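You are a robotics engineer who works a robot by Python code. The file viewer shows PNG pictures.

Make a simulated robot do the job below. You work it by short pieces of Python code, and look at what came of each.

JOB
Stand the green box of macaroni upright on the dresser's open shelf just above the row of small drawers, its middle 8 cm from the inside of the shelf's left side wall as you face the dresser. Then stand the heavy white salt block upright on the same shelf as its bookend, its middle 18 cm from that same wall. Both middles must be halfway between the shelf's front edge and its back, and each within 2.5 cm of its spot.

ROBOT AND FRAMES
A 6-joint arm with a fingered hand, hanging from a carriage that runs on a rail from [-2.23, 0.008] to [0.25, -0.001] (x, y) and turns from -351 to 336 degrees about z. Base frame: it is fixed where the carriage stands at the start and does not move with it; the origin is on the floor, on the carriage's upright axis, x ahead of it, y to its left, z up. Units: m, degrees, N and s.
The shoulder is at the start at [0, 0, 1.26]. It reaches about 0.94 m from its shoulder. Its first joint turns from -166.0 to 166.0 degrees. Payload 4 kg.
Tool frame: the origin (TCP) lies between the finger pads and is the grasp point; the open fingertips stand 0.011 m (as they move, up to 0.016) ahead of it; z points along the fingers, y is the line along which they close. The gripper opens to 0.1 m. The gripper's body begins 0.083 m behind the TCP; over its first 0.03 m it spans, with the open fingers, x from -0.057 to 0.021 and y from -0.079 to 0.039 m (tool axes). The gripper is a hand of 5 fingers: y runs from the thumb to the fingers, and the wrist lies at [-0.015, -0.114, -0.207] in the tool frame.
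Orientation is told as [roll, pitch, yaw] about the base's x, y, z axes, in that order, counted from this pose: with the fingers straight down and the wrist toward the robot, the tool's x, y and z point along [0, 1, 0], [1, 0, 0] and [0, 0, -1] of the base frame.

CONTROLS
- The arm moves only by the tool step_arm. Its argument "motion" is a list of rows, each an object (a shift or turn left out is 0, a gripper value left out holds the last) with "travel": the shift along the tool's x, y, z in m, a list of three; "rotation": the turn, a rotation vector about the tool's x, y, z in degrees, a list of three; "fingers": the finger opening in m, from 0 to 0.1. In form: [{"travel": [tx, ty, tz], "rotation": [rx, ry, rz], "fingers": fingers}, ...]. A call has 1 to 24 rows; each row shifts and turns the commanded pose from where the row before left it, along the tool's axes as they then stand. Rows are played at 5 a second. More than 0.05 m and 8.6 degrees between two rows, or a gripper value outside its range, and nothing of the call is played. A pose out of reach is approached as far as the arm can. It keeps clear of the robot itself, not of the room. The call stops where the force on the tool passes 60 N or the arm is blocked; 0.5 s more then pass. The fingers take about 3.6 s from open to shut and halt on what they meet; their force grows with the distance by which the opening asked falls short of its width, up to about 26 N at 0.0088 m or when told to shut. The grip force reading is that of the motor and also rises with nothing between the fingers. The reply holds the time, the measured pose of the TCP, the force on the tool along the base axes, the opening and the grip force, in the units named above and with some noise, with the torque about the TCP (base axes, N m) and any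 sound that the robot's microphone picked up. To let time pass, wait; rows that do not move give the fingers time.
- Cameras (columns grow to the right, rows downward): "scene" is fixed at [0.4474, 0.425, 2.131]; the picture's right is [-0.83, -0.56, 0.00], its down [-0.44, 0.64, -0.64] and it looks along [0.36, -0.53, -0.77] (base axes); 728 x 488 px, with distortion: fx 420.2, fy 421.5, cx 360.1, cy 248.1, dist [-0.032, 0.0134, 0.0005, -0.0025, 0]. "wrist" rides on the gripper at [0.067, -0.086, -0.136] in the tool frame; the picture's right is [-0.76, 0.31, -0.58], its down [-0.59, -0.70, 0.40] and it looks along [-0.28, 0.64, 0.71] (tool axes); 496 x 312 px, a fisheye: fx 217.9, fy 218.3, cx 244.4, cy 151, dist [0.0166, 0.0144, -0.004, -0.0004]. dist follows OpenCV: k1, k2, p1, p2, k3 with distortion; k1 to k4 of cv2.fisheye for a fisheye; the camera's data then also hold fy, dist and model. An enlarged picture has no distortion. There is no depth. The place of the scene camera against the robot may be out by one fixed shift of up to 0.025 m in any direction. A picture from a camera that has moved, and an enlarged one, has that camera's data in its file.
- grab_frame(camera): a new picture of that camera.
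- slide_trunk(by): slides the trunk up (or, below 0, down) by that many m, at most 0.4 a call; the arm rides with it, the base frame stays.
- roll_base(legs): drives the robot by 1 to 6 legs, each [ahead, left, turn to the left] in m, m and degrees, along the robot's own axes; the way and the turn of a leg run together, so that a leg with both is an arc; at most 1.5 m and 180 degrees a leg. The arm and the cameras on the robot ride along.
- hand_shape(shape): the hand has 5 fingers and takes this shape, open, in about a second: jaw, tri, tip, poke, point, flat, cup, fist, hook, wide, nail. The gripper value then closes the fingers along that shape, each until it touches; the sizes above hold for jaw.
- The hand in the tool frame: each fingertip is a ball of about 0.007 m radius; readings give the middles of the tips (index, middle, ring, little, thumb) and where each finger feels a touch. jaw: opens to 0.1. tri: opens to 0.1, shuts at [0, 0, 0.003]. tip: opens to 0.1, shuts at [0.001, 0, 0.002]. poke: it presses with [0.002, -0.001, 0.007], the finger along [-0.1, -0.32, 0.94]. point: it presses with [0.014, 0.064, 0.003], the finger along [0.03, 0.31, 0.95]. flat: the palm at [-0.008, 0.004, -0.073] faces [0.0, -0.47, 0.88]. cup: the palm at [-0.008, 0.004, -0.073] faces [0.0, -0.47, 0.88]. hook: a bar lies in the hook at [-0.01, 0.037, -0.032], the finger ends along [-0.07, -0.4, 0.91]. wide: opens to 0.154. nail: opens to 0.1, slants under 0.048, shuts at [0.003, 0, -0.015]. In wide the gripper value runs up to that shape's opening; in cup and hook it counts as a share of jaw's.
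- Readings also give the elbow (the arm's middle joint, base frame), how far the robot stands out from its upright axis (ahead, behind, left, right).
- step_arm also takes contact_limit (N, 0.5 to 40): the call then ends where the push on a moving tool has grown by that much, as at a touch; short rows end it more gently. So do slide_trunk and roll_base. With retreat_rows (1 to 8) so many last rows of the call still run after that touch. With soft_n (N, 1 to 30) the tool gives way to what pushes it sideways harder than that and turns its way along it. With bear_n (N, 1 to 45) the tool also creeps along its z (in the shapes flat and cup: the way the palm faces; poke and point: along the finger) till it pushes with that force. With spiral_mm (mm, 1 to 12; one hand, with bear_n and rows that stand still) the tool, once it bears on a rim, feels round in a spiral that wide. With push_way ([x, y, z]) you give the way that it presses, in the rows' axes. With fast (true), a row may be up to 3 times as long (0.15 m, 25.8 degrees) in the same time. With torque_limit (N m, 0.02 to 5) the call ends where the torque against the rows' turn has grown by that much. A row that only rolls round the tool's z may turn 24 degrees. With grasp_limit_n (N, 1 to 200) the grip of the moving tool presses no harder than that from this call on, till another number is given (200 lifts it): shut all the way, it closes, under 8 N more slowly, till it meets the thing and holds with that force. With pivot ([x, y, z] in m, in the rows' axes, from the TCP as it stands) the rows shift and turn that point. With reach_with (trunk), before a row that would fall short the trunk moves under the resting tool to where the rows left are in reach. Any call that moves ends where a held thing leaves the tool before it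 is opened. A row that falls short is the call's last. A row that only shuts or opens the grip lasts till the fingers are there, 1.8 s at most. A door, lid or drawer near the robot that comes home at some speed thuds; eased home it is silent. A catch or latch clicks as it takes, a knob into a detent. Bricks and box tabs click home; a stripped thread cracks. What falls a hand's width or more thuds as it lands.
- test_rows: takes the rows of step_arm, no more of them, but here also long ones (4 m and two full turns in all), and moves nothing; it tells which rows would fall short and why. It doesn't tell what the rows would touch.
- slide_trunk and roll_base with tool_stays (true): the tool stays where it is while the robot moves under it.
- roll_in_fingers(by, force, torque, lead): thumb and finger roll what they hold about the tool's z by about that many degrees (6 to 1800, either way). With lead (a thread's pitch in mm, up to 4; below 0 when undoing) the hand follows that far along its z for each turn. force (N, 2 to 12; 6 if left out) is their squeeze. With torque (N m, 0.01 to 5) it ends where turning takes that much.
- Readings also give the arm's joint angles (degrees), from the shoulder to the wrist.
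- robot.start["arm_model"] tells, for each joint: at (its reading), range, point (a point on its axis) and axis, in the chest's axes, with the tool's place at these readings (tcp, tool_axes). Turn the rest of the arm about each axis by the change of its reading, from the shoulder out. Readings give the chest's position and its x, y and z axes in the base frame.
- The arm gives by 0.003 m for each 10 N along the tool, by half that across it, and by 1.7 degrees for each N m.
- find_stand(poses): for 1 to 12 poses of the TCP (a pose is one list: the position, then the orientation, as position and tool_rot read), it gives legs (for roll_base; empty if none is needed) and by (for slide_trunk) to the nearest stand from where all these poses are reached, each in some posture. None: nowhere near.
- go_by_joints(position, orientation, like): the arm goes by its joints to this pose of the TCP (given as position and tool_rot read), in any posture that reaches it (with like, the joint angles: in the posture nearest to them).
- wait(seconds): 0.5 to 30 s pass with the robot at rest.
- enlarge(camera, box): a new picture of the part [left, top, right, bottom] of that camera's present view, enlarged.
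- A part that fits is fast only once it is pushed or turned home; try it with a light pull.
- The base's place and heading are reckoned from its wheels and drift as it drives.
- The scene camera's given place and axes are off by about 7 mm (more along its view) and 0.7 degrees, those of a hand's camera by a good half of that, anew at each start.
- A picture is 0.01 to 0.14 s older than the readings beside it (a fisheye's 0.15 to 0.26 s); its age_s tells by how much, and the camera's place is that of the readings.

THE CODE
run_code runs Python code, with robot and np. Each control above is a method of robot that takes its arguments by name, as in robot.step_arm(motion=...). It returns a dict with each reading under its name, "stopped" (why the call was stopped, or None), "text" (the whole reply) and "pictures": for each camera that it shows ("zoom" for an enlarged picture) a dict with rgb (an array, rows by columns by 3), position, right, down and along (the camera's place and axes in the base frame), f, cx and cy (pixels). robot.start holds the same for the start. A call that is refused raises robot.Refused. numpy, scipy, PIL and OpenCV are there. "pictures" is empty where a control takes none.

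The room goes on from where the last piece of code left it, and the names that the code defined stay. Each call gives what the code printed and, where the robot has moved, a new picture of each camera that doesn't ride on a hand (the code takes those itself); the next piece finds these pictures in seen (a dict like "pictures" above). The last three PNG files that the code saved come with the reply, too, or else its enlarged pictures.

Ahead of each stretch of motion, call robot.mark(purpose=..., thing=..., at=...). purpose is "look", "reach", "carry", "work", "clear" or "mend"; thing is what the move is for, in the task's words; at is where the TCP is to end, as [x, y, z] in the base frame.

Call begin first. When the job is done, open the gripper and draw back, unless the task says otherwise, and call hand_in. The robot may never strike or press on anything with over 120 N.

Request:
begin()

```text
The code runs in /workdir/runs/start0.
clock: 0.0
position: [0.4537, 0.0645, 0.9825]
tool_rot: [-0.1, 0.1, 0.0]
force: [0.1, -0.4, 0.6]
moment: [0.01, 0.02, -0.01]
gripper_width: 0.1001
grip_force: 0.1
shape: jaw
fingertips: [[0.0064, 0.0551, 0.0007], [-0.0105, 0.0573, 0.004], [-0.0276, 0.0567, 0.0001], [-0.0431, 0.053, -0.0206], [-0.0004, -0.0577, 0.0031]]
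joint angles: [-6.2, 18.4, 0.0, 132.9, -8.9, -114.7, 13.1]
elbow: [0.1511, 0.0185, 0.9213]
trunk travel left (down, up): [-0.373, 0.227]
robot x, y, heading: [0.0031, 0.0032, -0.3]
stands out: [0.524, 0.094, 0.149, 0.094]
chest position: [0.0001, -0.0003, 1.2602]
chest axes: [[1.0, 0.0, 0.0], [0.0, 1.0, 0.0], [0.0, 0.0, 1.0]]
at 0 s; pictures: scene
```

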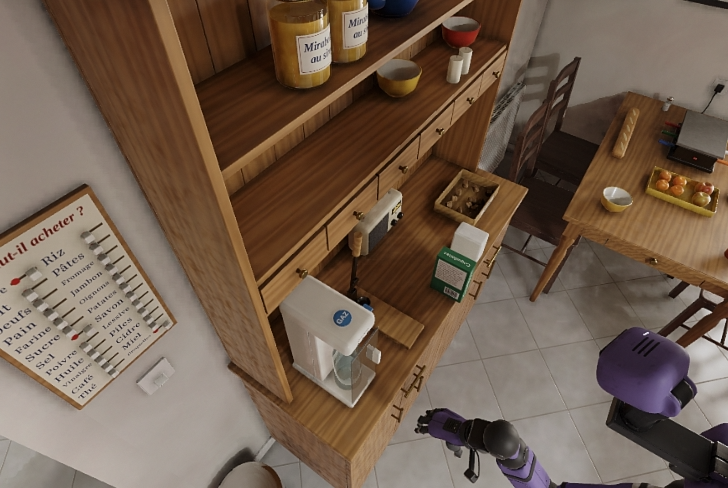

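```python
import json
from PIL import Image
s=robot.start
for k,v in s.items():
    if k not in('pictures','text'): print(k,v)
for k,p in s['pictures'].items():
    print(k,{a:b for a,b in p.items() if a!='rgb'})
w=robot.grab_frame(camera='wrist')
p=w['pictures']['wrist'];print({a:b for a,b in p.items() if a!='rgb'})
Image.fromarray(p['rgb']).resize((992,624),Image.LANCZOS).save('w0.png')
Image.fromarray(s['pictures']['scene']['rgb']).resize((1456,976),Image.LANCZOS).save('s0.png')
```

```text
stopped None
clock 0.0
position [0.4537, 0.0645, 0.9825]
tool_rot [-0.1, 0.1, 0.0]
force [0.1, -0.4, 0.6]
moment [0.01, 0.02, -0.01]
gripper_width 0.1001
grip_force 0.1
shape jaw
fingertips [[0.0064, 0.0551, 0.0007], [-0.0105, 0.0573, 0.004], [-0.0276, 0.0567, 0.0001], [-0.0431, 0.053, -0.0206], [-0.0004, -0.0577, 0.0031]]
joint angles [-6.2, 18.4, 0.0, 132.9, -8.9, -114.7, 13.1]
elbow [0.1511, 0.0185, 0.9213]
trunk travel left (down, up) [-0.373, 0.227]
robot x, y, heading [0.0031, 0.0032, -0.3]
stands out [0.524, 0.094, 0.149, 0.094]
chest position [0.0001, -0.0003, 1.2602]
chest axes [[1.0, 0.0, 0.0], [0.0, 1.0, 0.0], [0.0, 0.0, 1.0]]
arm_model {'at': [-6.21, 18.41, 0.0, 132.91, -8.93, -114.74, 13.09], 'range': [[-164.0, 164.0], [-66.0, 124.0], [0.0, 0.0], [2.0, 147.0], [-84.0, 84.0], [-115.0, 115.0], [-172.0, 172.0]], 'point': [[0.0, 0.0, 0.1028], [0.0, 0.0, 0.0], [0.035, 0.0038, -0.1056], [0.1519, 0.0165, -0.3403], [0.3037, 0.0331, -0.1392], [0.3392, 0.0491, -0.0715], [0.3814, 0.0491, -0.1274]], 'axis': [[0.0, 0.0, -1.0], [0.1082, -0.9941, 0.0], [0.0, 0.0, 0.0], [0.1082, -0.9941, 0.0], [0.8722, 0.0949, -0.4799], [0.181, -0.974, 0.1362], [0.6018, 0.0001, -0.7986]], 'slides': [False, False, False, False, False, False, False], 'tcp': [0.4535, 0.0641, -0.2785], 'tool_axes': [[-0.0001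, 1.0, 0.0001], [1.0, 0.0001, 0.0], [0.0, 0.0001, -1.0]]}
scene {'position': array([0.4474, 0.425 , 2.131 ]), 'right': array([-0.8251, -0.565 ,  0.    ]), 'down': array([-0.4352,  0.6356, -0.6377]), 'along': array([ 0.3603, -0.5262, -0.7703]), 'f': 420.2, 'cx': 360.1, 'cy': 248.1, 'fy': 421.5, 'dist': array([-0.032 ,  0.0134,  0.0005, -0.0025,  0.    ]), 'model': 'radial', 'age_s': 0.107}
wrist {'position': array([0.3671, 0.1306, 1.1183]), 'right': array([ 0.3057, -0.757 ,  0.5775]), 'down': array([-0.7044, -0.5878, -0.3976]), 'along': array([ 0.6405, -0.2852, -0.713 ]), 'f': 217.9, 'cx': 244.4, 'cy': 151.0, 'fy': 218.3, 'dist': array([ 0.0166,  0.0144, -0.004 , -0.0004]), 'model': 'fisheye', 'age_s': 0.236}
{'position': array([0.3671, 0.1306, 1.1183]), 'right': array([ 0.3057, -0.757 ,  0.5775]), 'down': array([-0.7044, -0.5878, -0.3976]), 'along': array([ 0.6405, -0.2852, -0.713 ]), 'f': 217.9, 'cx': 244.4, 'cy': 151.0, 'fy': 218.3, 'dist': array([ 0.0166,  0.0144, -0.004 , -0.0004]), 'model': 'fisheye', 'age_s': 0.236}
at 0 s; pictures: w0.png, s0.png
```

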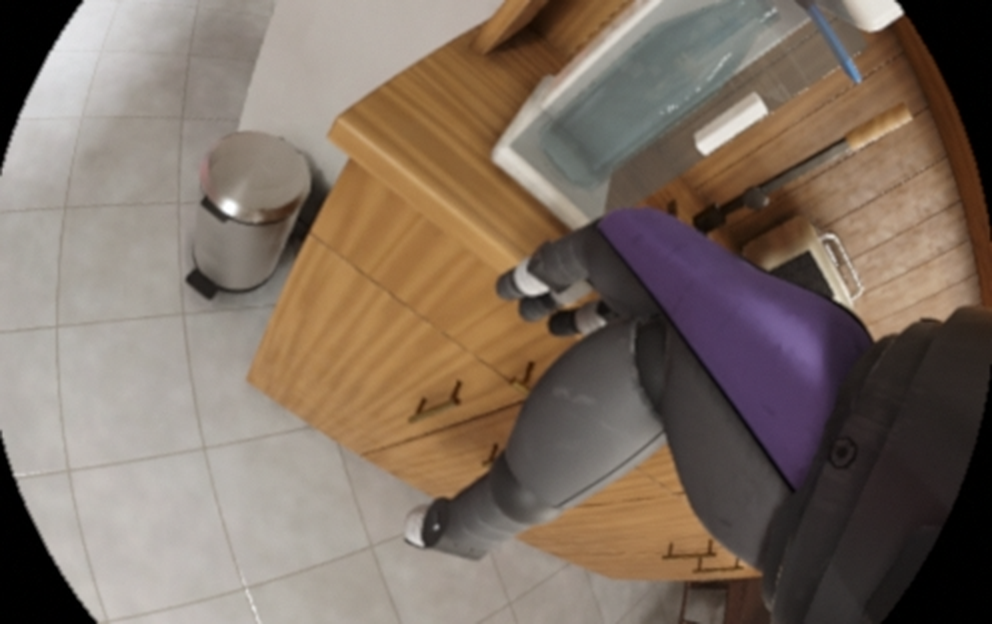

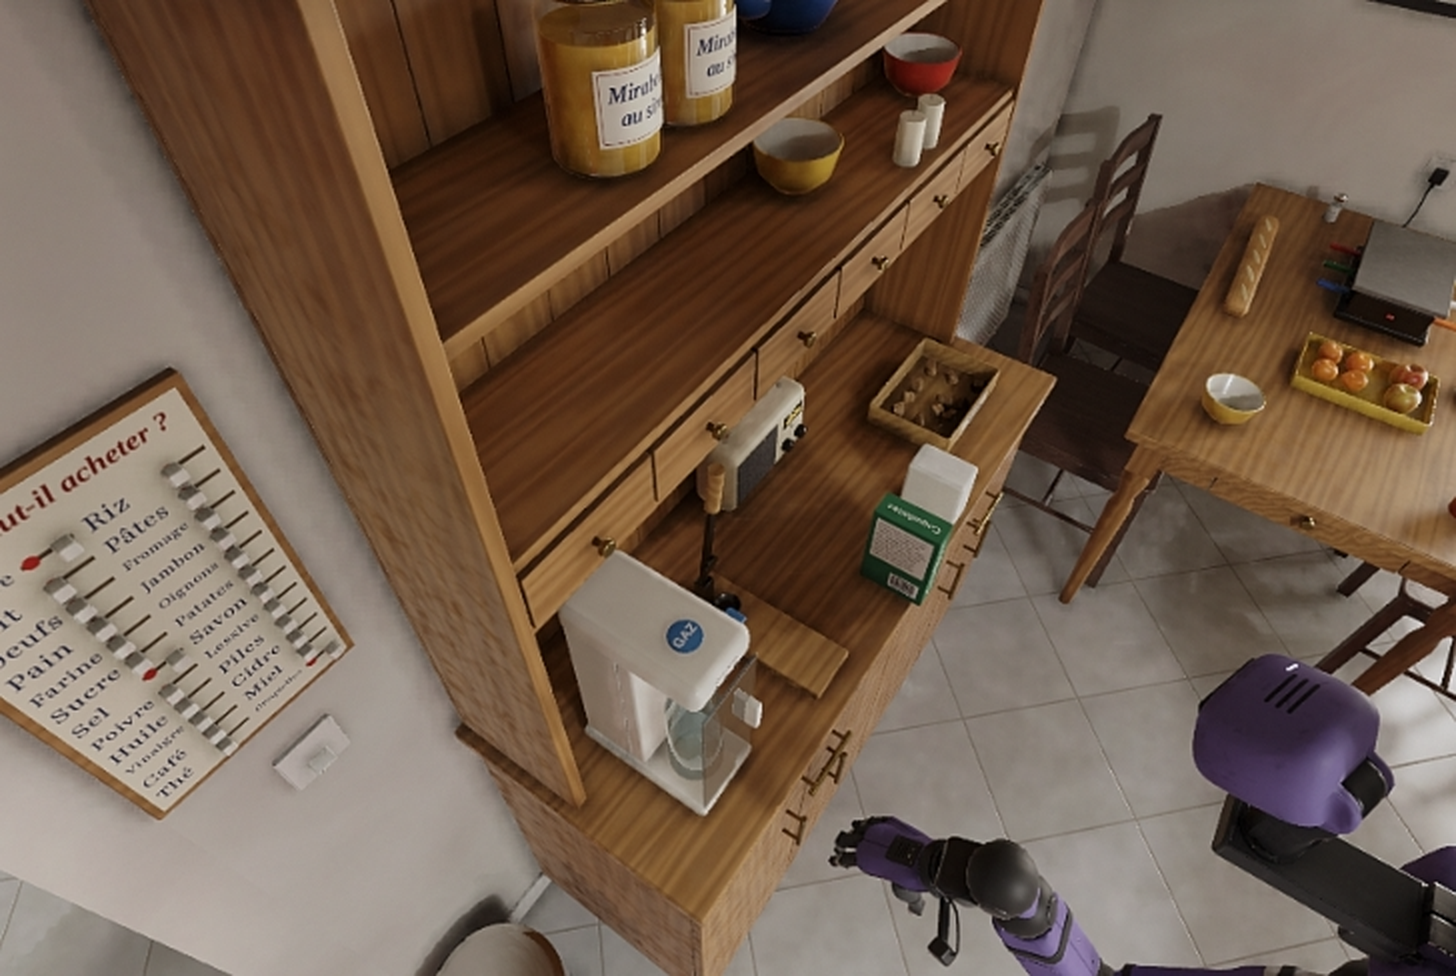

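```python
import cv2
Z={}
def zoom(name,box,cam='scene',save=True):
    r=robot.enlarge(camera=cam,box=box)
    p=r['pictures']['zoom'];Z[name]=p
    print(name,p['rgb'].shape,{a:b for a,b in p.items() if a!='rgb'})
    if save: Image.fromarray(p['rgb']).save(name+'.png')
    return p
zoom('obj',[410,210,510,310])
zoom('shelf',[200,130,340,320])
zoom('cnt',[220,340,400,488])
```

```text
obj (485, 728, 3) {'position': array([0.4474, 0.425 , 2.131 ]), 'right': array([-0.8251, -0.565 ,  0.    ]), 'down': array([-0.4352,  0.6356, -0.6377]), 'along': array([ 0.3603, -0.5262, -0.7703]), 'f': 2032.7, 'cx': -122.2, 'cy': 184.9, 'age_s': 0.107}
shelf (485, 728, 3) {'position': array([0.4474, 0.425 , 2.131 ]), 'right': array([-0.8251, -0.565 ,  0.    ]), 'down': array([-0.4352,  0.6356, -0.6377]), 'along': array([ 0.3603, -0.5262, -0.7703]), 'f': 1072.0, 'cx': 594.4, 'cy': 302.0, 'age_s': 0.107}
cnt (485, 728, 3) {'position': array([0.4474, 0.425 , 2.131 ]), 'right': array([-0.8251, -0.565 ,  0.    ]), 'down': array([-0.4352,  0.6356, -0.6377]), 'along': array([ 0.3603, -0.5262, -0.7703]), 'f': 1362.8, 'cx': 526.4, 'cy': -297.4, 'age_s': 0.107}
at 0 s; pictures: obj.png, shelf.png, cnt.png
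```

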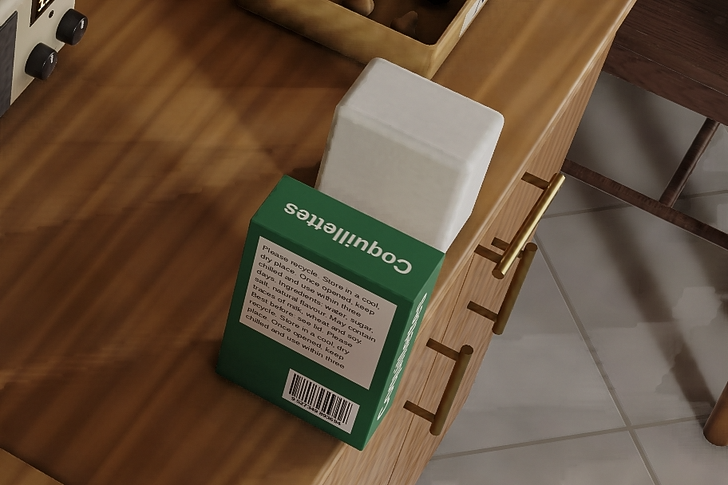

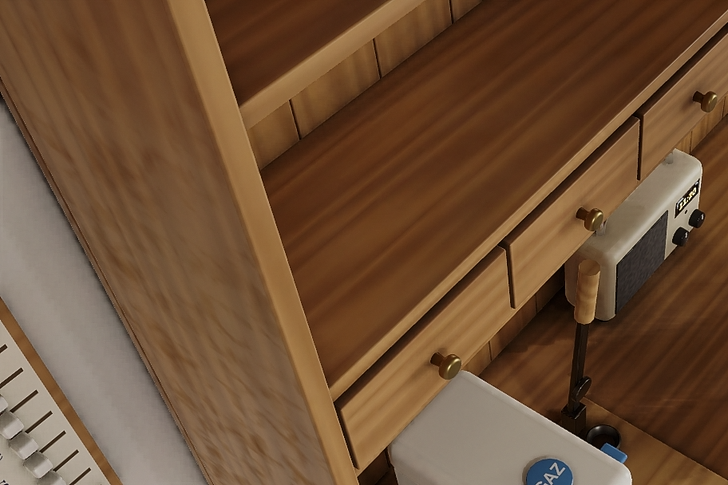

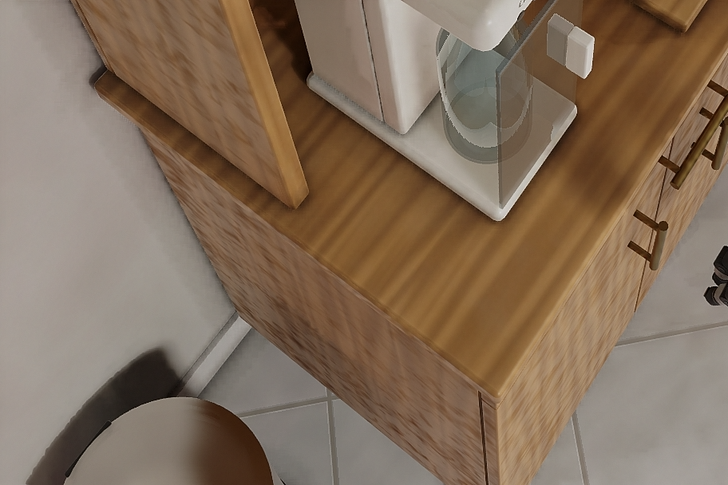

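```python
from scipy.spatial.transform import Rotation as Rot
from scipy.optimize import least_squares
np.set_printoptions(precision=4,suppress=True,linewidth=150)
def Kof(p): return np.array([[p['f'],0,p['cx']],[0,p.get('fy',p['f']),p['cy']],[0,0,1.]])
def Rof(p):
    R=np.array([p['right'],p['down'],p['along']],float).T
    U,_,V=np.linalg.svd(R);return U@V
def ray(p,u,v):
    pt=np.array([[[u,v]]],float);m=p.get('model')
    if m=='fisheye':
        x=(u-p['cx'])/p['f'];y=(v-p['cy'])/p['fy'];td=np.hypot(x,y);k=p['dist'];t=td
        for i in range(30): t=td/(1+k[0]*t**2+k[1]*t**4+k[2]*t**6+k[3]*t**8)
        d=np.array([x/td*np.sin(t),y/td*np.sin(t),np.cos(t)])
    elif m: 
        n=cv2.undistortPoints(pt,Kof(p),np.array(p['dist'],float))[0,0];d=np.r_[n,1]
    else: d=np.array([(u-p['cx'])/p['f'],(v-p['cy'])/p.get('fy',p['f']),1])
    d=Rof(p)@d;return np.array(p['position'],float),d/np.linalg.norm(d)
def proj(p,P):
    P=np.atleast_2d(np.array(P,float));c=(P-p['position'])@Rof(p);m=p.get('model')
    if m=='fisheye':
        r=np.hypot(c[:,0],c[:,1]);t=np.arctan2(r,c[:,2]);k=p['dist'];td=t*(1+k[0]*t**2+k[1]*t**4+k[2]*t**6+k[3]*t**8)
        return np.c_[p['f']*td*c[:,0]/r+p['cx'],p['fy']*td*c[:,1]/r+p['cy']]
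    if m: return cv2.projectPoints(c,np.zeros(3),np.zeros(3),Kof(p),np.array(p['dist'],float))[0][:,0]
    return np.c_[p['f']*c[:,0]/c[:,2]+p['cx'],p.get('fy',p['f'])*c[:,1]/c[:,2]+p['cy']]
def hit(p,u,v,z,ax=2):
    o,d=ray(p,u,v);return o+d*(z-o[ax])/d[ax]
def tri(*obs):
    A=np.zeros((3,3));b=np.zeros(3);rs=[ray(*o) for o in obs]
    for o,d in rs:
        M=np.eye(3)-np.outer(d,d);A+=M;b+=M@o
    P=np.linalg.solve(A,b)
    return P,[round(float(np.linalg.norm(np.cross(P-o,d))),4) for o,d in rs]
S0=s['pictures']['scene'];W0=p=w['pictures']['wrist']
print('counter corner',tri((Z['cnt'],498,392),(W0,166,63)))
print('soda base',tri((Z['cnt'],499,219),(W0,246,79)))
print('side foot',tri((Z['cnt'],296,208),(W0,236,23)))
print('floor back',hit(Z['cnt'],250,335,0))
zoom('w1',[140,0,320,120],'wrist')
zoom('w2',[100,100,300,260],'wrist')
zoom('hand',[400,390,520,488])
```

```text
counter corner (array([0.6238, 0.2102, 0.8859]), [0.0055, 0.0055])
soda base (array([0.705, 0.094, 0.9  ]), [0.0022, 0.0022])
side foot (array([0.8591, 0.1894, 0.9044]), [0.002, 0.002])
floor back [1.0983 0.1919 0.    ]
w1 (496, 496, 3) {'position': array([0.3671, 0.1306, 1.1183]), 'right': array([ 0.3057, -0.757 ,  0.5775]), 'down': array([-0.7044, -0.5878, -0.3976]), 'along': array([ 0.6405, -0.2852, -0.713 ]), 'f': 473.0, 'cx': 293.0, 'cy': 493.2, 'age_s': 0.236}
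w2 (496, 496, 3) {'position': array([0.3671, 0.1306, 1.1183]), 'right': array([ 0.3057, -0.757 ,  0.5775]), 'down': array([-0.7044, -0.5878, -0.3976]), 'along': array([ 0.6405, -0.2852, -0.713 ]), 'f': 437.4, 'cx': 371.8, 'cy': 168.4, 'age_s': 0.236}
hand (485, 728, 3) {'position': array([0.4474, 0.425 , 2.131 ]), 'right': array([-0.8251, -0.565 ,  0.    ]), 'down': array([-0.4352,  0.6356, -0.6377]), 'along': array([ 0.3603, -0.5262, -0.7703]), 'f': 2031.1, 'cx': -126.3, 'cy': -686.4, 'age_s': 0.107}
at 0 s; pictures: w1.png, w2.png, hand.png
```

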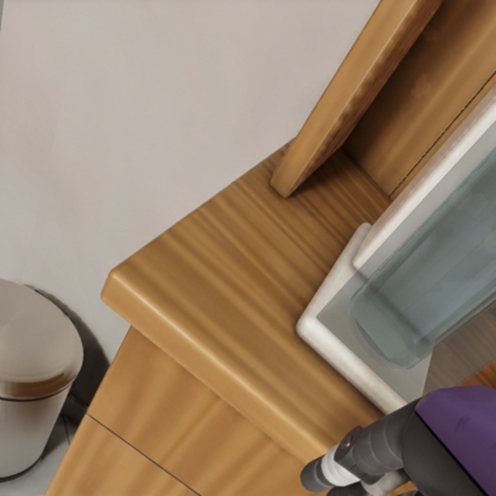

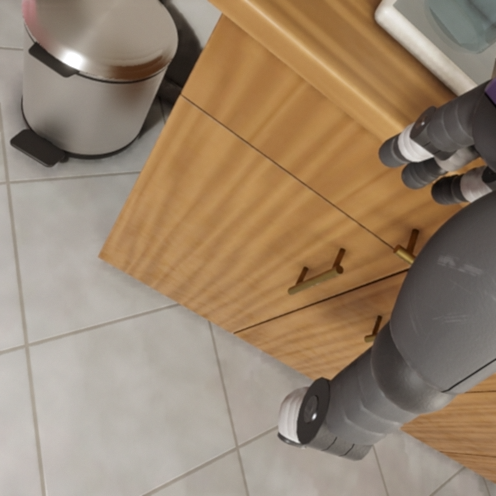

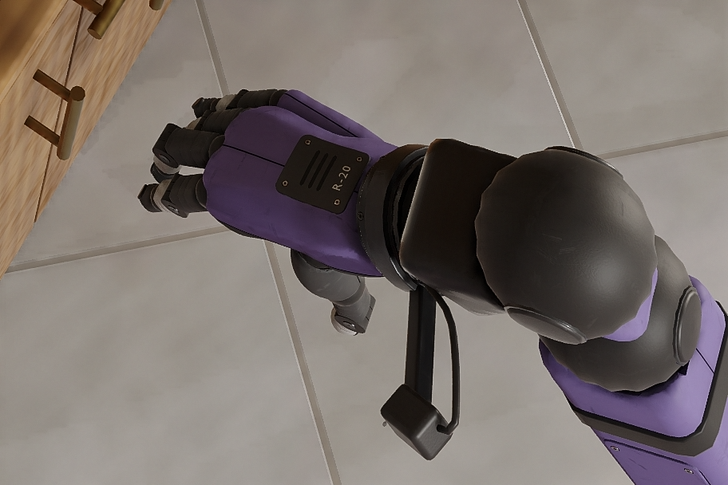

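```python
from PIL import ImageDraw
R0=np.array([[0,1,0],[1,0,0],[0,0,-1.]]).T
def Rtool(rpy): return Rot.from_euler('xyz',rpy,degrees=True).as_matrix()@R0
def rpy_of(R): return Rot.from_matrix(R@R0.T).as_euler('xyz',degrees=True)
def tips(r): return np.array(r['position'])+np.array(r['fingertips'])@Rtool(r['tool_rot']).T
print(proj(Z['hand'],tips(s)), proj(Z['hand'],W0['position']))
print(proj(Z['w2'],tips(s)))
print('corner',tri((Z['cnt'],498,391),(Z['w1'],111,271)))
print('side foot out',tri((Z['cnt'],296,208),(Z['w1'],270,184)))
print('side foot in',tri((Z['cnt'],309,192),(Z['w1'],285,198)))
print('handle',tri((Z['cnt'],655,268),(Z['w2'],290,291)),tri((Z['cnt'],663,225),(Z['w2'],340,269)))
for H in (0.88,0.90):
    print('H',H)
    for n,uv in dict(c0=(498,391),cb=(92,84),so=(296,208),si=(309,192),sb=(108,69),e=(728,45)).items(): print(n,hit(Z['cnt'],*uv,H))
    print('far',hit(S0,527.5,189,H), hit(Z['obj'],628,0,H),hit(Z['obj'],315,485,H))
    for n,uv in dict(bl=(218,372),br=(360,451)).items(): print(n,hit(Z['obj'],*uv,H))
zoom('far',[420,0,540,110]); zoom('up',[150,60,290,200]);zoom('sodaz',[260,220,440,420])
```

```text
[[151.146  207.0857]
 [162.2998 179.5708]
 [179.3449 151.1332]
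 [203.5465 118.5616]
 [346.4172 325.5438]] [[395.1007 420.1907]]
[[392.3207 146.2256]
 [415.1899 166.9517]
 [445.3592 185.0383]
 [498.6473 193.4758]
 [304.5597 405.4206]]
corner (array([0.6232, 0.2106, 0.8967]), [0.0046, 0.0046])
side foot out (array([0.8599, 0.1896, 0.901 ]), [0.0028, 0.0028])
side foot in (array([0.8596, 0.1717, 0.9017]), [0.0023, 0.0023])
handle (array([ 0.6033, -0.0582,  0.5476]), [0.0, 0.0]) (array([ 0.6065, -0.0615,  0.6741]), [0.0004, 0.0004])
H 0.88
c0 [0.6279 0.2036 0.88  ]
cb [1.1087 0.2032 0.88  ]
so [0.8679 0.1828 0.88  ]
si [0.8676 0.1649 0.88  ]
sb [1.1071 0.1835 0.88  ]
e [ 0.6207 -0.1801  0.88  ]
far [ 0.6134 -1.1257  0.88  ] [ 0.6149 -0.9669  0.88  ] [ 0.619  -0.3765  0.88  ]
bl [ 0.7223 -0.4234  0.88  ]
br [ 0.605  -0.4204  0.88  ]
H 0.9
c0 [0.6251 0.2071 0.9   ]
cb [1.0981 0.2068 0.9   ]
so [0.8612 0.1866 0.9   ]
si [0.8609 0.169  0.9   ]
sb [1.0965 0.1873 0.9   ]
e [ 0.6179 -0.1704  0.9   ]
far [ 0.6107 -1.1009  0.9   ] [ 0.6122 -0.9446  0.9   ] [ 0.6163 -0.3637  0.9   ]
bl [ 0.7179 -0.4099  0.9   ]
br [ 0.6025 -0.4069  0.9   ]
far (485, 728, 3) {'position': array([0.4474, 0.425 , 2.131 ]), 'right': array([-0.8251, -0.565 ,  0.    ]), 'down': array([-0.4352,  0.6356, -0.6377]), 'along': array([ 0.3603, -0.5262, -0.7703]), 'f': 1801.9, 'cx': -158.9, 'cy': 1078.6, 'age_s': 0.107}
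up (485, 728, 3) {'position': array([0.4474, 0.425 , 2.131 ]), 'right': array([-0.8251, -0.565 ,  0.    ]), 'down': array([-0.4352,  0.6356, -0.6377]), 'along': array([ 0.3603, -0.5262, -0.7703]), 'f': 1441.2, 'cx': 847.1, 'cy': 649.8, 'age_s': 0.107}
sodaz (485, 728, 3) {'position': array([0.4474, 0.425 , 2.131 ]), 'right': array([-0.8251, -0.565 ,  0.    ]), 'down': array([-0.4352,  0.6356, -0.6377]), 'along': array([ 0.3603, -0.5262, -0.7703]), 'f': 1017.2, 'cx': 387.7, 'cy': 67.8, 'age_s': 0.107}
at 0 s; pictures: far.png, up.png, sodaz.png
```

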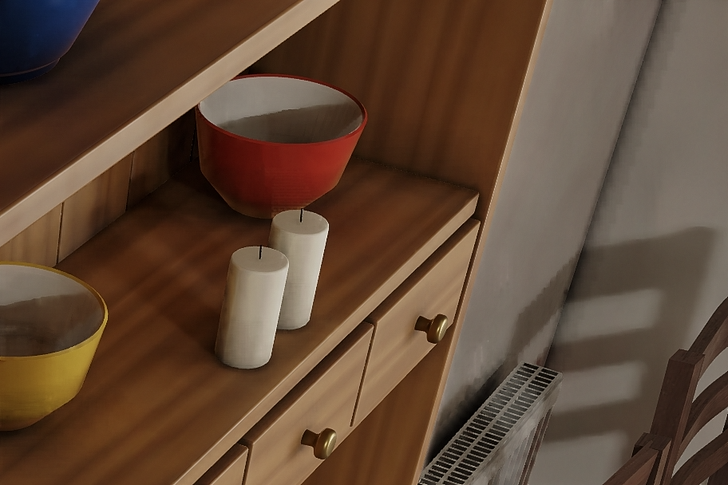

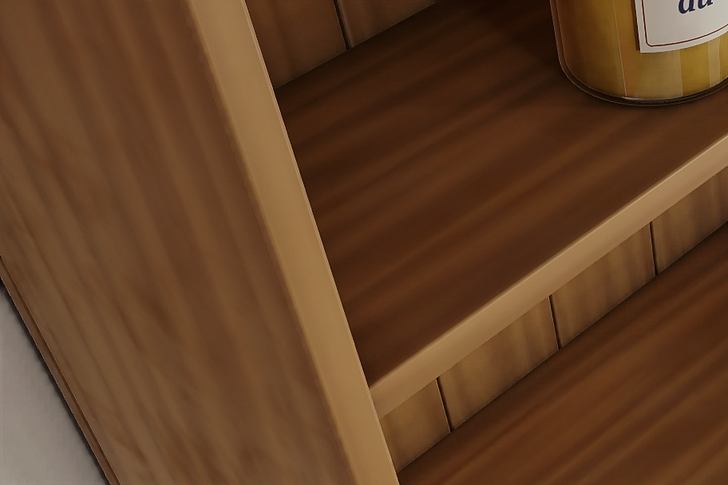

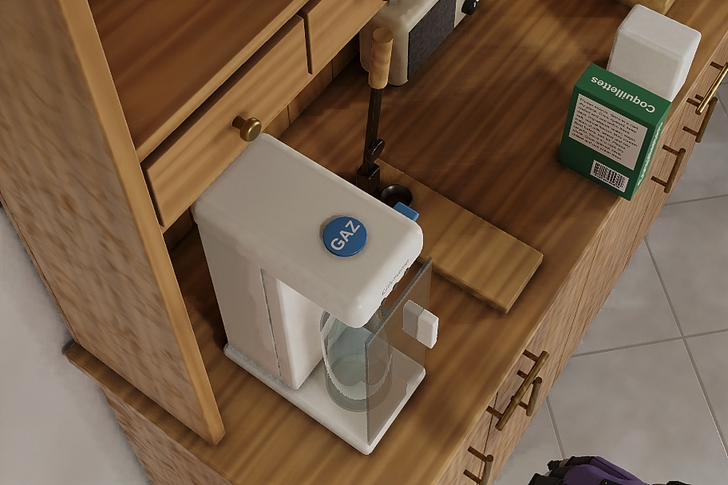

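```python
def corners(c,yaw,L,Wd,Hh,z0):
    R=Rot.from_euler('z',yaw,degrees=True).as_matrix()
    return {(i,j,k):np.array([c[0],c[1],z0])+R@np.array([i*L/2,j*Wd/2,k*Hh]) for i in(-1,1) for j in(-1,1) for k in (0,1)}
def fitbox(p,obs,z0,x0):
    def f(x):
        C=corners(x[:2],*x[2:],z0)
        return np.concatenate([proj(p,C[k])[0]-np.array(uv) for k,uv in obs.items()])
    r=least_squares(f,x0);return r.x,np.abs(r.fun).max()
gb={(1,-1,1):(285,174),(-1,-1,1):(445,253),(-1,1,1):(413,301),(1,1,1):(250,220),(1,1,0):(218,372),(-1,1,0):(360,451)}
sb={(1,-1,1):(375,54),(-1,-1,1):(507,116),(-1,1,1):(467,168),(1,1,1):(334,104),(-1,-1,0):(471,215)}
for H in(.89,.9,.91):
    print(H,fitbox(Z['obj'],gb,H,[.66,-.43,0,.11,.05,.17]),fitbox(Z['obj'],sb,H,[.66,-.55,0,.1,.07,.15]))
# shelf: front edge assumed near x=0.861
for n,(pp,uv) in dict(sl=('shelf',(329,388)),sl_low=('shelf',(334,400)),drb=('shelf',(358,470)),smid=('shelf',(728,10)),sr=('far',(478,192)),ul=('up',(370,387)),ul_low=('up',(379,418)),ur=('up',(728,135))).items():
    print(n,hit(Z[pp],*uv,0.861,0),hit(Z[pp],*uv,0.866,0),hit(Z[pp],*uv,0.169,1))
zoom('obj2',[440,215,500,265]);zoom('sl',[235,260,295,320]);zoom('rside',[440,130,540,210])
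```

```text
0.89 (array([ 0.6617, -0.4393, -0.7313,  0.1178,  0.0485,  0.18  ]), np.float64(1.479208517040206)) (array([ 0.6826, -0.6296, -1.8862,  0.1079,  0.064 ,  0.1166]), np.float64(1.4175875915924507))
0.9 (array([ 0.6599, -0.4324, -0.7313,  0.1168,  0.0481,  0.1786]), np.float64(1.479208420386783)) (array([ 0.6807, -0.6211, -1.8862,  0.107 ,  0.0634,  0.1157]), np.float64(1.4175881363161693))
0.91 (array([ 0.6582, -0.4254, -0.7313,  0.1159,  0.0477,  0.1771]), np.float64(1.47920864766445)) (array([ 0.6788, -0.6126, -1.8862,  0.1061,  0.0629,  0.1147]), np.float64(1.4175876866577255))
sl [0.861  0.1632 1.4895] [0.866  0.16   1.4818] [0.8518 0.169  1.5038]
sl_low [0.861  0.1623 1.4731] [0.866  0.1592 1.4652] [0.8505 0.169  1.4898]
drb [0.861  0.1615 1.3717] [0.866  0.1583 1.3626] [0.8493 0.169  1.3933]
smid [ 0.861  -0.4217  1.4748] [ 0.866  -0.4319  1.4668] [0.5725 0.169  1.9326]
sr [ 0.861  -1.0941  1.4633] [ 0.866  -1.1124  1.4552] [0.5171 0.169  2.0185]
ul [0.861  0.161  1.7515] [0.866  0.1578 1.7469] [0.8484 0.169  1.7631]
ul_low [0.861  0.1615 1.7355] [0.866  0.1583 1.7307] [0.8492 0.169  1.7468]
ur [ 0.861  -0.0754  1.7467] [ 0.866  -0.0815  1.7421] [0.659  0.169  1.9344]
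obj2 (485, 728, 3) {'position': array([0.4474, 0.425 , 2.131 ]), 'right': array([-0.8251, -0.565 ,  0.    ]), 'down': array([-0.4352,  0.6356, -0.6377]), 'along': array([ 0.3603, -0.5262, -0.7703]), 'f': 4072.3, 'cx': -706.1, 'cy': 321.6, 'age_s': 0.107}
sl (485, 728, 3) {'position': array([0.4474, 0.425 , 2.131 ]), 'right': array([-0.8251, -0.565 ,  0.    ]), 'down': array([-0.4352,  0.6356, -0.6377]), 'along': array([ 0.3603, -0.5262, -0.7703]), 'f': 3404.0, 'cx': 1134.4, 'cy': -96.1, 'age_s': 0.107}
rside (485, 728, 3) {'position': array([0.4474, 0.425 , 2.131 ]), 'right': array([-0.8251, -0.565 ,  0.    ]), 'down': array([-0.4352,  0.6356, -0.6377]), 'along': array([ 0.3603, -0.5262, -0.7703]), 'f': 2520.4, 'cx': -422.3, 'cy': 713.5, 'age_s': 0.107}
at 0 s; pictures: obj2.png, sl.png, rside.png
```

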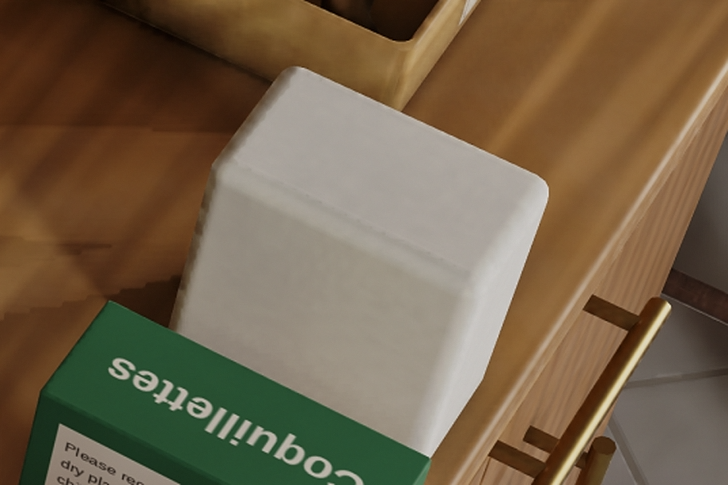

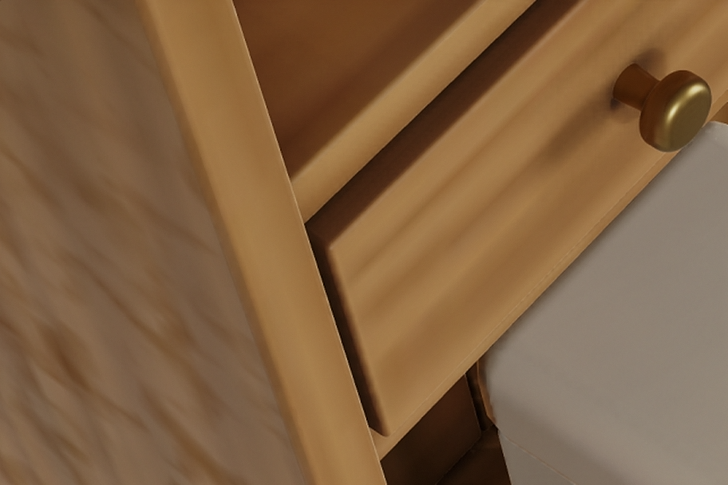

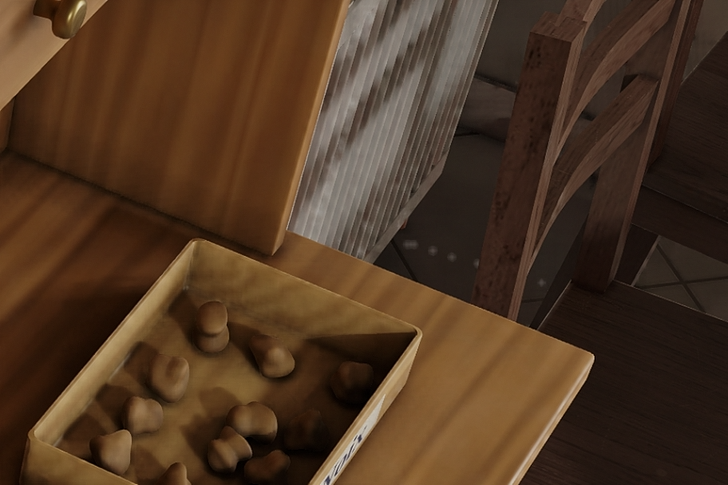

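```python
from scipy.ndimage import map_coordinates, gaussian_filter
def edge(p,a,b,n=12,half=4,sig=0.8):
    im=gaussian_filter(p['rgb'].astype(float),(sig,sig,0));a=np.array(a,float);b=np.array(b,float)
    t=(b-a)/np.linalg.norm(b-a);nn=np.array([-t[1],t[0]]);out=[];ss=np.arange(-half,half+.01,.25)
    for f in np.linspace(.06,.94,n):
        c=a+(b-a)*f;g=0
        prof=np.zeros((len(ss),3))
        for k in range(-4,5):
            q=c+k*t+ss[:,None]*nn
            prof+=np.stack([map_coordinates(im[...,ch],[q[:,1],q[:,0]],order=3,mode='nearest',prefilter=False) for ch in range(3)],1)
        g=np.linalg.norm(np.gradient(prof,axis=0),axis=1);out.append(c+ss[g.argmax()]*nn)
    return np.array(out)
# lines: (pic, pts, axis, (names of the two fixed coordinates))
LN=[('cnt',(309,192),(248,0),2,('0','0')),('sl',(386,485),(234,0),2,('0','0')),('up',(399,485),(245,0),2,('0','0')),
('rside',(287,230),(350,0),2,('0','yro')),('far',(421,475),(553,0),2,('0','yro')),
('sl',(305,222),(535,0),1,('xs','zsl')),('far',(473,215),(195,485),1,('xs','zsl')),
('up',(380,418),(728,167),1,('xs','zul')),('far',(0,247),(338,0),1,('xs','zul')),
('up',(399,472),(728,222),1,('xb','zs')),('far',(57,264),(125,213),1,('xb','zs')),
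('up',(276,92),(436,3),1,('xb','zu')),
('rside',(290,231),(592,354),0,('ycr','0')),('rside',(10,151),(190,224),0,('yri','0')),('far',(355,156),(476,191),0,('yri','zs')),
('cnt',(115,76),(294,207),0,('ylo','0')),
('w1',(288,196),(440,0),2,('0','0')),('w1',(270,182),(381,0),2,('0','ylo')),('w1',(113,268),(290,141),0,('ycl','0')),('w1',(343,147),(392,200),1,('xb','0'))]
E=[edge(Z[n],a,b) for n,a,b,_,_ in LN]
PT=[('cnt',(498,393),('xc','ycl','0')),('w1',(110,271),('xc','ycl','0')),('rside',(594,355),('xc','ycr','0')),('rside',(273,256),('0','yri','0')),('rside',(8,150),('xb','yri','0')),
('cnt',(297,209),('0','ylo','0')),('cnt',(309,192),('0','0','0')),('w1',(270,184),('0','ylo','0')),('w1',(286,198),('0','0','0')),('w1',(341,147),('xb','0','0')),('far',(478,192),('xs','yri','zs'))]
D0=dict(yro=-1.26,yri=-1.24,ycr=-1.28,ylo=.02,ycl=.04,xs=0.003,xb=.225,xc=-.24,zsl=.57,zs=.59,zul=.84,zu=.86)
keys=list(D0)
def adjS(p,x):
    q=dict(p);R=Rot.from_rotvec(x[:3]).as_matrix()@Rof(p);q['right'],q['down'],q['along']=R.T;q['position']=np.array(p['position'])+x[3:6];return q
def adjW(p,x):
    q=dict(p);R=Rof(p)@Rot.from_rotvec(x[:3]).as_matrix();q['right'],q['down'],q['along']=R.T;q['position']=np.array(p['position'])+Rof(p)@x[3:6];return q
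def isS(p): return abs(p['position'][2]-2.131)<1e-3
def cam(p,x): return adjS(p,x[:6]) if isS(p) else adjW(p,x[6:12])
TIE=[[('cnt',(655,268)),('w2',(290,291))],[('cnt',(663,225)),('w2',(340,269))]]
KN=[('hand',(148,198),tips(s)[0]),('hand',(345,321),tips(s)[4]),('w2',(394,152),tips(s)[0]),('w2',(415,175),tips(s)[1]),('w2',(446,190),tips(s)[2])]
def resid(x,rep=False):
    O=x[12:15];Rd=Rot.from_euler('z',x[15]).as_matrix();D=dict(zip(keys,x[16:16+len(keys)]));D['0']=0;r=[]
    for (n,_,_,ax,nm),pts in zip(LN,E):
        c=cam(Z[n],x);P=np.zeros(3);P[[i for i in range(3) if i!=ax]]=[D[k] for k in nm];P=O+Rd@P
        N=np.cross(P-c['position'],Rd[:,ax]);dist=np.linalg.norm(N);N/=dist
        e=np.array([N@ray(c,*u)[1] for u in pts]);r+=list(e/(0.002 if isS(c) else 0.006))
        if rep: print(n,nm,np.round(e.mean()*1e3,1),np.round(e.std()*1e3,1))
    for n,uv,nm in PT:
        c=cam(Z[n],x);e=(proj(c,O+Rd@np.array([D[k] for k in nm]))[0]-uv)/c['f'];r+=list(e/(0.0015 if isS(c) else 0.004))
        if rep: print(n,nm,e*1e3)
    for t in TIE:
        P,_=tri(*[(cam(Z[n],x),*uv) for n,uv in t])
        for n,uv in t: c=cam(Z[n],x);r+=list((proj(c,P)[0]-uv)/c['f']/(0.0015 if isS(c) else 0.004))
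    for n,uv,P in KN:
        c=cam(Z[n],x);e=(proj(c,P)[0]-uv)/c['f'];r+=list(e/(0.002 if isS(c) else 0.012))
        if rep: print(n,e*1e3)
    r+=list(x[:3]/.012)+list(x[3:6]/.012)+list(x[6:9]/.006)+list(x[9:12]/.003)
    r+=[(D['zs']-D['zsl']-.019)/.003,(D['zu']-D['zul']-D['zs']+D['zsl'])/.001]
    return np.array(r)
x0=np.r_[np.zeros(12),.86,.169,.9,0,[D0[k] for k in keys]]
sol=least_squares(resid,x0,loss='soft_l1');X=sol.x;resid(X,True)
sd=np.sqrt(np.diag(np.linalg.inv(sol.jac.T@sol.jac)))
print(np.degrees(X[:3]),X[3:6],np.degrees(X[6:9]),X[9:12]);print(X[12:15],sd[12:15],np.degrees(X[15]));print({k:(round(v,4),round(e,4)) for k,v,e in zip(keys,X[16:].tolist(),sd[16:].tolist())})
```

```text
cnt ('0', '0') -0.9 0.1
sl ('0', '0') -0.5 0.1
up ('0', '0') 0.4 0.2
rside ('0', 'yro') 0.1 0.3
far ('0', 'yro') -0.1 0.8
sl ('xs', 'zsl') -0.2 0.0
far ('xs', 'zsl') -0.1 0.0
up ('xs', 'zul') 0.3 0.1
far ('xs', 'zul') -0.1 0.2
up ('xb', 'zs') 0.5 0.1
far ('xb', 'zs') -0.1 0.1
up ('xb', 'zu') -0.3 0.1
rside ('ycr', '0') 0.1 0.1
rside ('yri', '0') 0.1 0.1
far ('yri', 'zs') 0.1 1.2
cnt ('ylo', '0') 0.4 0.1
w1 ('0', '0') 5.9 9.6
w1 ('0', 'ylo') -1.4 0.9
w1 ('ycl', '0') -0.2 0.4
w1 ('xb', '0') 0.0 3.4
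cnt ('xc', 'ycl', '0') [0.439  2.9248]
w1 ('xc', 'ycl', '0') [ 0.3923 -1.0961]
rside ('xc', 'ycr', '0') [1.1074 0.0815]
rside ('0', 'yri', '0') [-1.7087 -0.3993]
rside ('xb', 'yri', '0') [-0.4003 -0.8896]
cnt ('0', 'ylo', '0') [-4.0063  0.4946]
cnt ('0', '0', '0') [ 0.3848 -3.4049]
w1 ('0', 'ylo', '0') [-5.1999 -4.4916]
w1 ('0', '0', '0') [2.4137 7.8007]
w1 ('xb', '0', '0') [3.0019 0.7105]
far ('xs', 'yri', 'zs') [ 0.4616 -1.213 ]
hand [-1.3705  0.4663]
hand [-3.0012 -1.1673]
w2 [-3.3176 -0.9708]
w2 [ 0.856  -6.5353]
w2 [-1.031   0.5879]
[-0.2632  0.1113  0.4858] [-0.0055  0.0067 -0.0011] [-0.0809  0.1555 -0.0824] [-0.0006 -0.0028  0.0005]
[0.8564 0.1708 0.9025] [0.0086 0.003  0.0053] -0.09821893978645797
{'yro': (-1.2715, 0.0273), 'yri': (-1.2432, 0.0183), 'ycr': (-1.2781, 0.0178), 'ylo': (0.0245, 0.0014), 'ycl': (0.0424, 0.002), 'xs': (0.0086, 0.0047), 'xb': (0.2221, 0.0051), 'xc': (-0.2409, 0.0047), 'zsl': (0.5552, 0.0081), 'zs': (0.5739, 0.0077), 'zul': (0.8238, 0.0105), 'zu': (0.8424, 0.0104)}
at 0 s; pictures: none, as the robot has not moved
```

```python
C=lambda n: cam(Z[n],X)
Hc=0.9025
gbx=fitbox(C('obj'),gb,Hc,[.66,-.43,0,.11,.05,.17]);print(gbx)
sb2={(1,-1,1):(291,61),(-1,-1,1):(553,183),(-1,1,1):(473,285),(1,1,1):(211,164),(-1,-1,0):(482,381)}
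sbx=fitbox(C('obj2'),sb2,Hc,[.66,-.55,0,.1,.07,.15]);print(sbx)
c=C('sodaz')
for uv in [(369,455),(426,376),(223,355)]: print('soda base',hit(c,*uv,Hc))
b=hit(c,369,455,Hc)
print('soda top',hit(c,360,320,b[1],1),hit(c,193,207,b[1],1))
zt=hit(c,193,207,b[1],1)[2];print(hit(c,424,228,zt),hit(c,264,133,zt))
print('cracker board',hit(c,507,314,Hc),hit(c,543,262,Hc)); b2=hit(c,366,190,Hc+.02);print(b2,'lever top',hit(c,383,32,b2[1],1),hit(c,383,32,b2[0],0))
print('knob',hit(c,251,128,0.835,0))
print('basket',hit(C('obj2'),400,112,Hc))
AM=s['arm_model'];at=np.array(AM['at']);JP=np.array(AM['point']);JA=np.array(AM['axis']);RG=np.array(AM['range'])
idx=[0,1,3,4,5,6]
def fk(q):
    R=np.eye(3);t=np.zeros(3);pts=[]
    for i in idx:
        pts.append(R@JP[i]+t)
        Ri=Rot.from_rotvec(JA[i]/np.linalg.norm(JA[i])*np.radians(q[i]-at[i])).as_matrix()
        t=R@(JP[i]-Ri@JP[i])+t;R=R@Ri
    return R@np.array(AM['tcp'])+t,R@np.array(AM['tool_axes']).T,np.array(pts)
def ik(P,R,chest,q0,head=0):
    Rc=Rot.from_euler('z',head,degrees=True).as_matrix();Pl=Rc.T@(np.array(P)-chest);Rl=Rc.T@R
    def full(v): q=np.zeros(7);q[idx]=v;return q
    def f(v):
        p_,R_,_=fk(full(v));return np.r_[p_-Pl,0.3*Rot.from_matrix(R_@Rl.T).as_rotvec()]
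    r=least_squares(f,np.clip(np.array(q0)[idx],RG[idx,0]+.01,RG[idx,1]-.01),bounds=(RG[idx,0],RG[idx,1]))
    q=full(r.x);return q,np.linalg.norm(r.fun),fk(q)[2]@Rc.T+chest
RH=np.array([[0,0,1],[0,-1,0],[1,0,0.]]).T
def RG_(yaw=0,pitch=0): return Rot.from_euler('yz',[pitch,yaw],degrees=True).as_matrix()@RH
for cx_ in (0,.1,.2):
  for nm,P,zc in [('pre',(.55,-.43,1.01),1.26),('box',(.645,-.43,1.01),1.26),('presalt',(.57,-.62,.98),1.26),('salt',(.68,-.62,.98),1.26),('preshelf',(.76,.09,1.61),1.487),('shelf',(.955,.09,1.585),1.487),('shelf2',(.97,-.01,1.555),1.487)]:
    q,e,pts=ik(P,RH,np.array([cx_,0,zc]),[0,40,0,80,0,-30,0]);print(cx_,nm,q.round(0),round(e,4),'elb',pts[2].round(3),'w',pts[3].round(3),pts[4].round(3))
```

```text
(array([ 0.6597, -0.4294, -0.1131,  0.1168,  0.0482,  0.1777]), np.float64(2.017404196708526))
(array([ 0.6817, -0.6185, -0.8489,  0.1054,  0.0638,  0.1152]), np.float64(5.047092630689178))
soda base [0.6967 0.0961 0.9025]
soda base [ 0.6951 -0.0245  0.9025]
soda base [0.9217 0.1003 0.9025]
soda top [0.7027 0.0961 1.2537] [0.9079 0.0961 1.2614]
[ 0.7061 -0.016   1.2614] [ 0.9079 -0.0151  1.2614]
cracker board [ 0.6548 -0.1555  0.9025] [ 0.6538 -0.2494  0.9025]
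[ 0.9098 -0.195   0.9225] lever top [ 0.8809 -0.195   1.2737] [ 0.9098 -0.2362  1.2174]
knob [0.835  0.0691 1.4207]
basket [ 0.7146 -0.762   0.9025]
0 pre [ 44.  17.   0.  93.  -7. -20.  93.] 0.0 elb [ 0.105 -0.101  0.917] w [ 0.284 -0.272  0.968] [ 0.343 -0.316  0.995]
0 box [ 36.  29.   0.  75.   1. -14.  90.] 0.0 elb [ 0.173 -0.124  0.953] w [ 0.377 -0.27   0.976] [ 0.438 -0.316  0.995]
0 presalt [ 57.  50.   0.  32. -20.   8.  87.] 0.0 elb [ 0.169 -0.257  1.049] w [ 0.301 -0.46   0.976] [ 0.363 -0.506  0.965]
0 salt [47. 62.  0. 12. -8. 13. 87.] 0.047 elb [ 0.234 -0.253  1.118] w [ 0.391 -0.422  1.014] [ 0.449 -0.469  0.992]
0 preshelf [-27.  74.   0.  62.  72. -18.  47.] 0.0 elb [0.326 0.17  1.424] w [0.504 0.262 1.577] [0.553 0.204 1.595]
0 shelf [-17.  91.   0.  12.  46.  -8.  81.] 0.0888 elb [0.354 0.11  1.529] w [0.595 0.185 1.546] [0.662 0.147 1.558]
0 shelf2 [-10.  88.   0.  12.  40.  -8.  83.] 0.0791 elb [0.367 0.062 1.514] w [0.616 0.104 1.522] [0.682 0.065 1.533]
0.1 pre [ 56.   8.   0. 106. -21. -23.  98.] 0.0 elb [ 0.148 -0.073  0.897] w [ 0.283 -0.276  0.965] [ 0.343 -0.316  0.995]
0.1 box [ 44.  17.   0.  94.  -8. -20.  93.] 0.0 elb [ 0.202 -0.1    0.915] w [ 0.379 -0.273  0.968] [ 0.438 -0.316  0.995]
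0.1 presalt [ 66.  36.   0.  57. -29.  -3.  92.] 0.0 elb [ 0.2   -0.228  0.982] w [ 0.301 -0.459  0.961] [ 0.363 -0.506  0.965]
0.1 salt [ 56.  53.   0.  26. -19.  11.  86.] 0.0 elb [ 0.278 -0.263  1.065] w [ 0.411 -0.46   0.979] [ 0.473 -0.506  0.965]
0.1 preshelf [-33.  66.   0.  91.  82. -18.  24.] 0.0 elb [0.396 0.194 1.37 ] w [0.507 0.267 1.585] [0.553 0.204 1.595]
0.1 shelf [-23.  92.   0.  12.  59.  -7.  78.] 0.0139 elb [0.441 0.143 1.536] w [0.673 0.24  1.558] [0.735 0.194 1.568]
0.1 shelf2 [-14.  85.   0.  22.  52. -11.  77.] 0.0 elb [0.462 0.092 1.489] w [0.704 0.153 1.526] [0.763 0.104 1.54 ]
0.2 pre [ 74.   2.   0. 115. -40. -21. 107.] 0.0 elb [ 0.214 -0.047  0.89 ] w [ 0.28  -0.278  0.968] [ 0.343 -0.316  0.995]
0.2 box [ 57.   7.   0. 107. -22. -23.  99.] 0.0 elb [ 0.246 -0.072  0.897] w [ 0.378 -0.276  0.965] [ 0.438 -0.316  0.995]
0.2 presalt [ 78.  30.   0.  68. -41.  -6.  95.] 0.0 elb [ 0.247 -0.213  0.957] w [ 0.301 -0.46   0.956] [ 0.363 -0.506  0.965]
0.2 salt [ 65.  37.   0.  56. -28.  -3.  91.] 0.0 elb [ 0.306 -0.23   0.986] w [ 0.411 -0.459  0.962] [ 0.473 -0.506  0.965]
0.2 preshelf [-40.  58.   0. 114.  84. -12.   9.] 0.0232 elb [0.456 0.217 1.324] w [0.509 0.262 1.567] [0.56  0.203 1.575]
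0.2 shelf [-28.  71.   0.  65.  72. -18.  47.] 0.0 elb [0.521 0.169 1.399] w [0.698 0.262 1.553] [0.748 0.204 1.57 ]
0.2 shelf2 [-18.  64.   0.  74.  64. -25.  48.] 0.0 elb [0.533 0.105 1.356] w [0.72  0.165 1.515] [0.763 0.104 1.54 ]
at 0 s; pictures: none, as the robot has not moved
```

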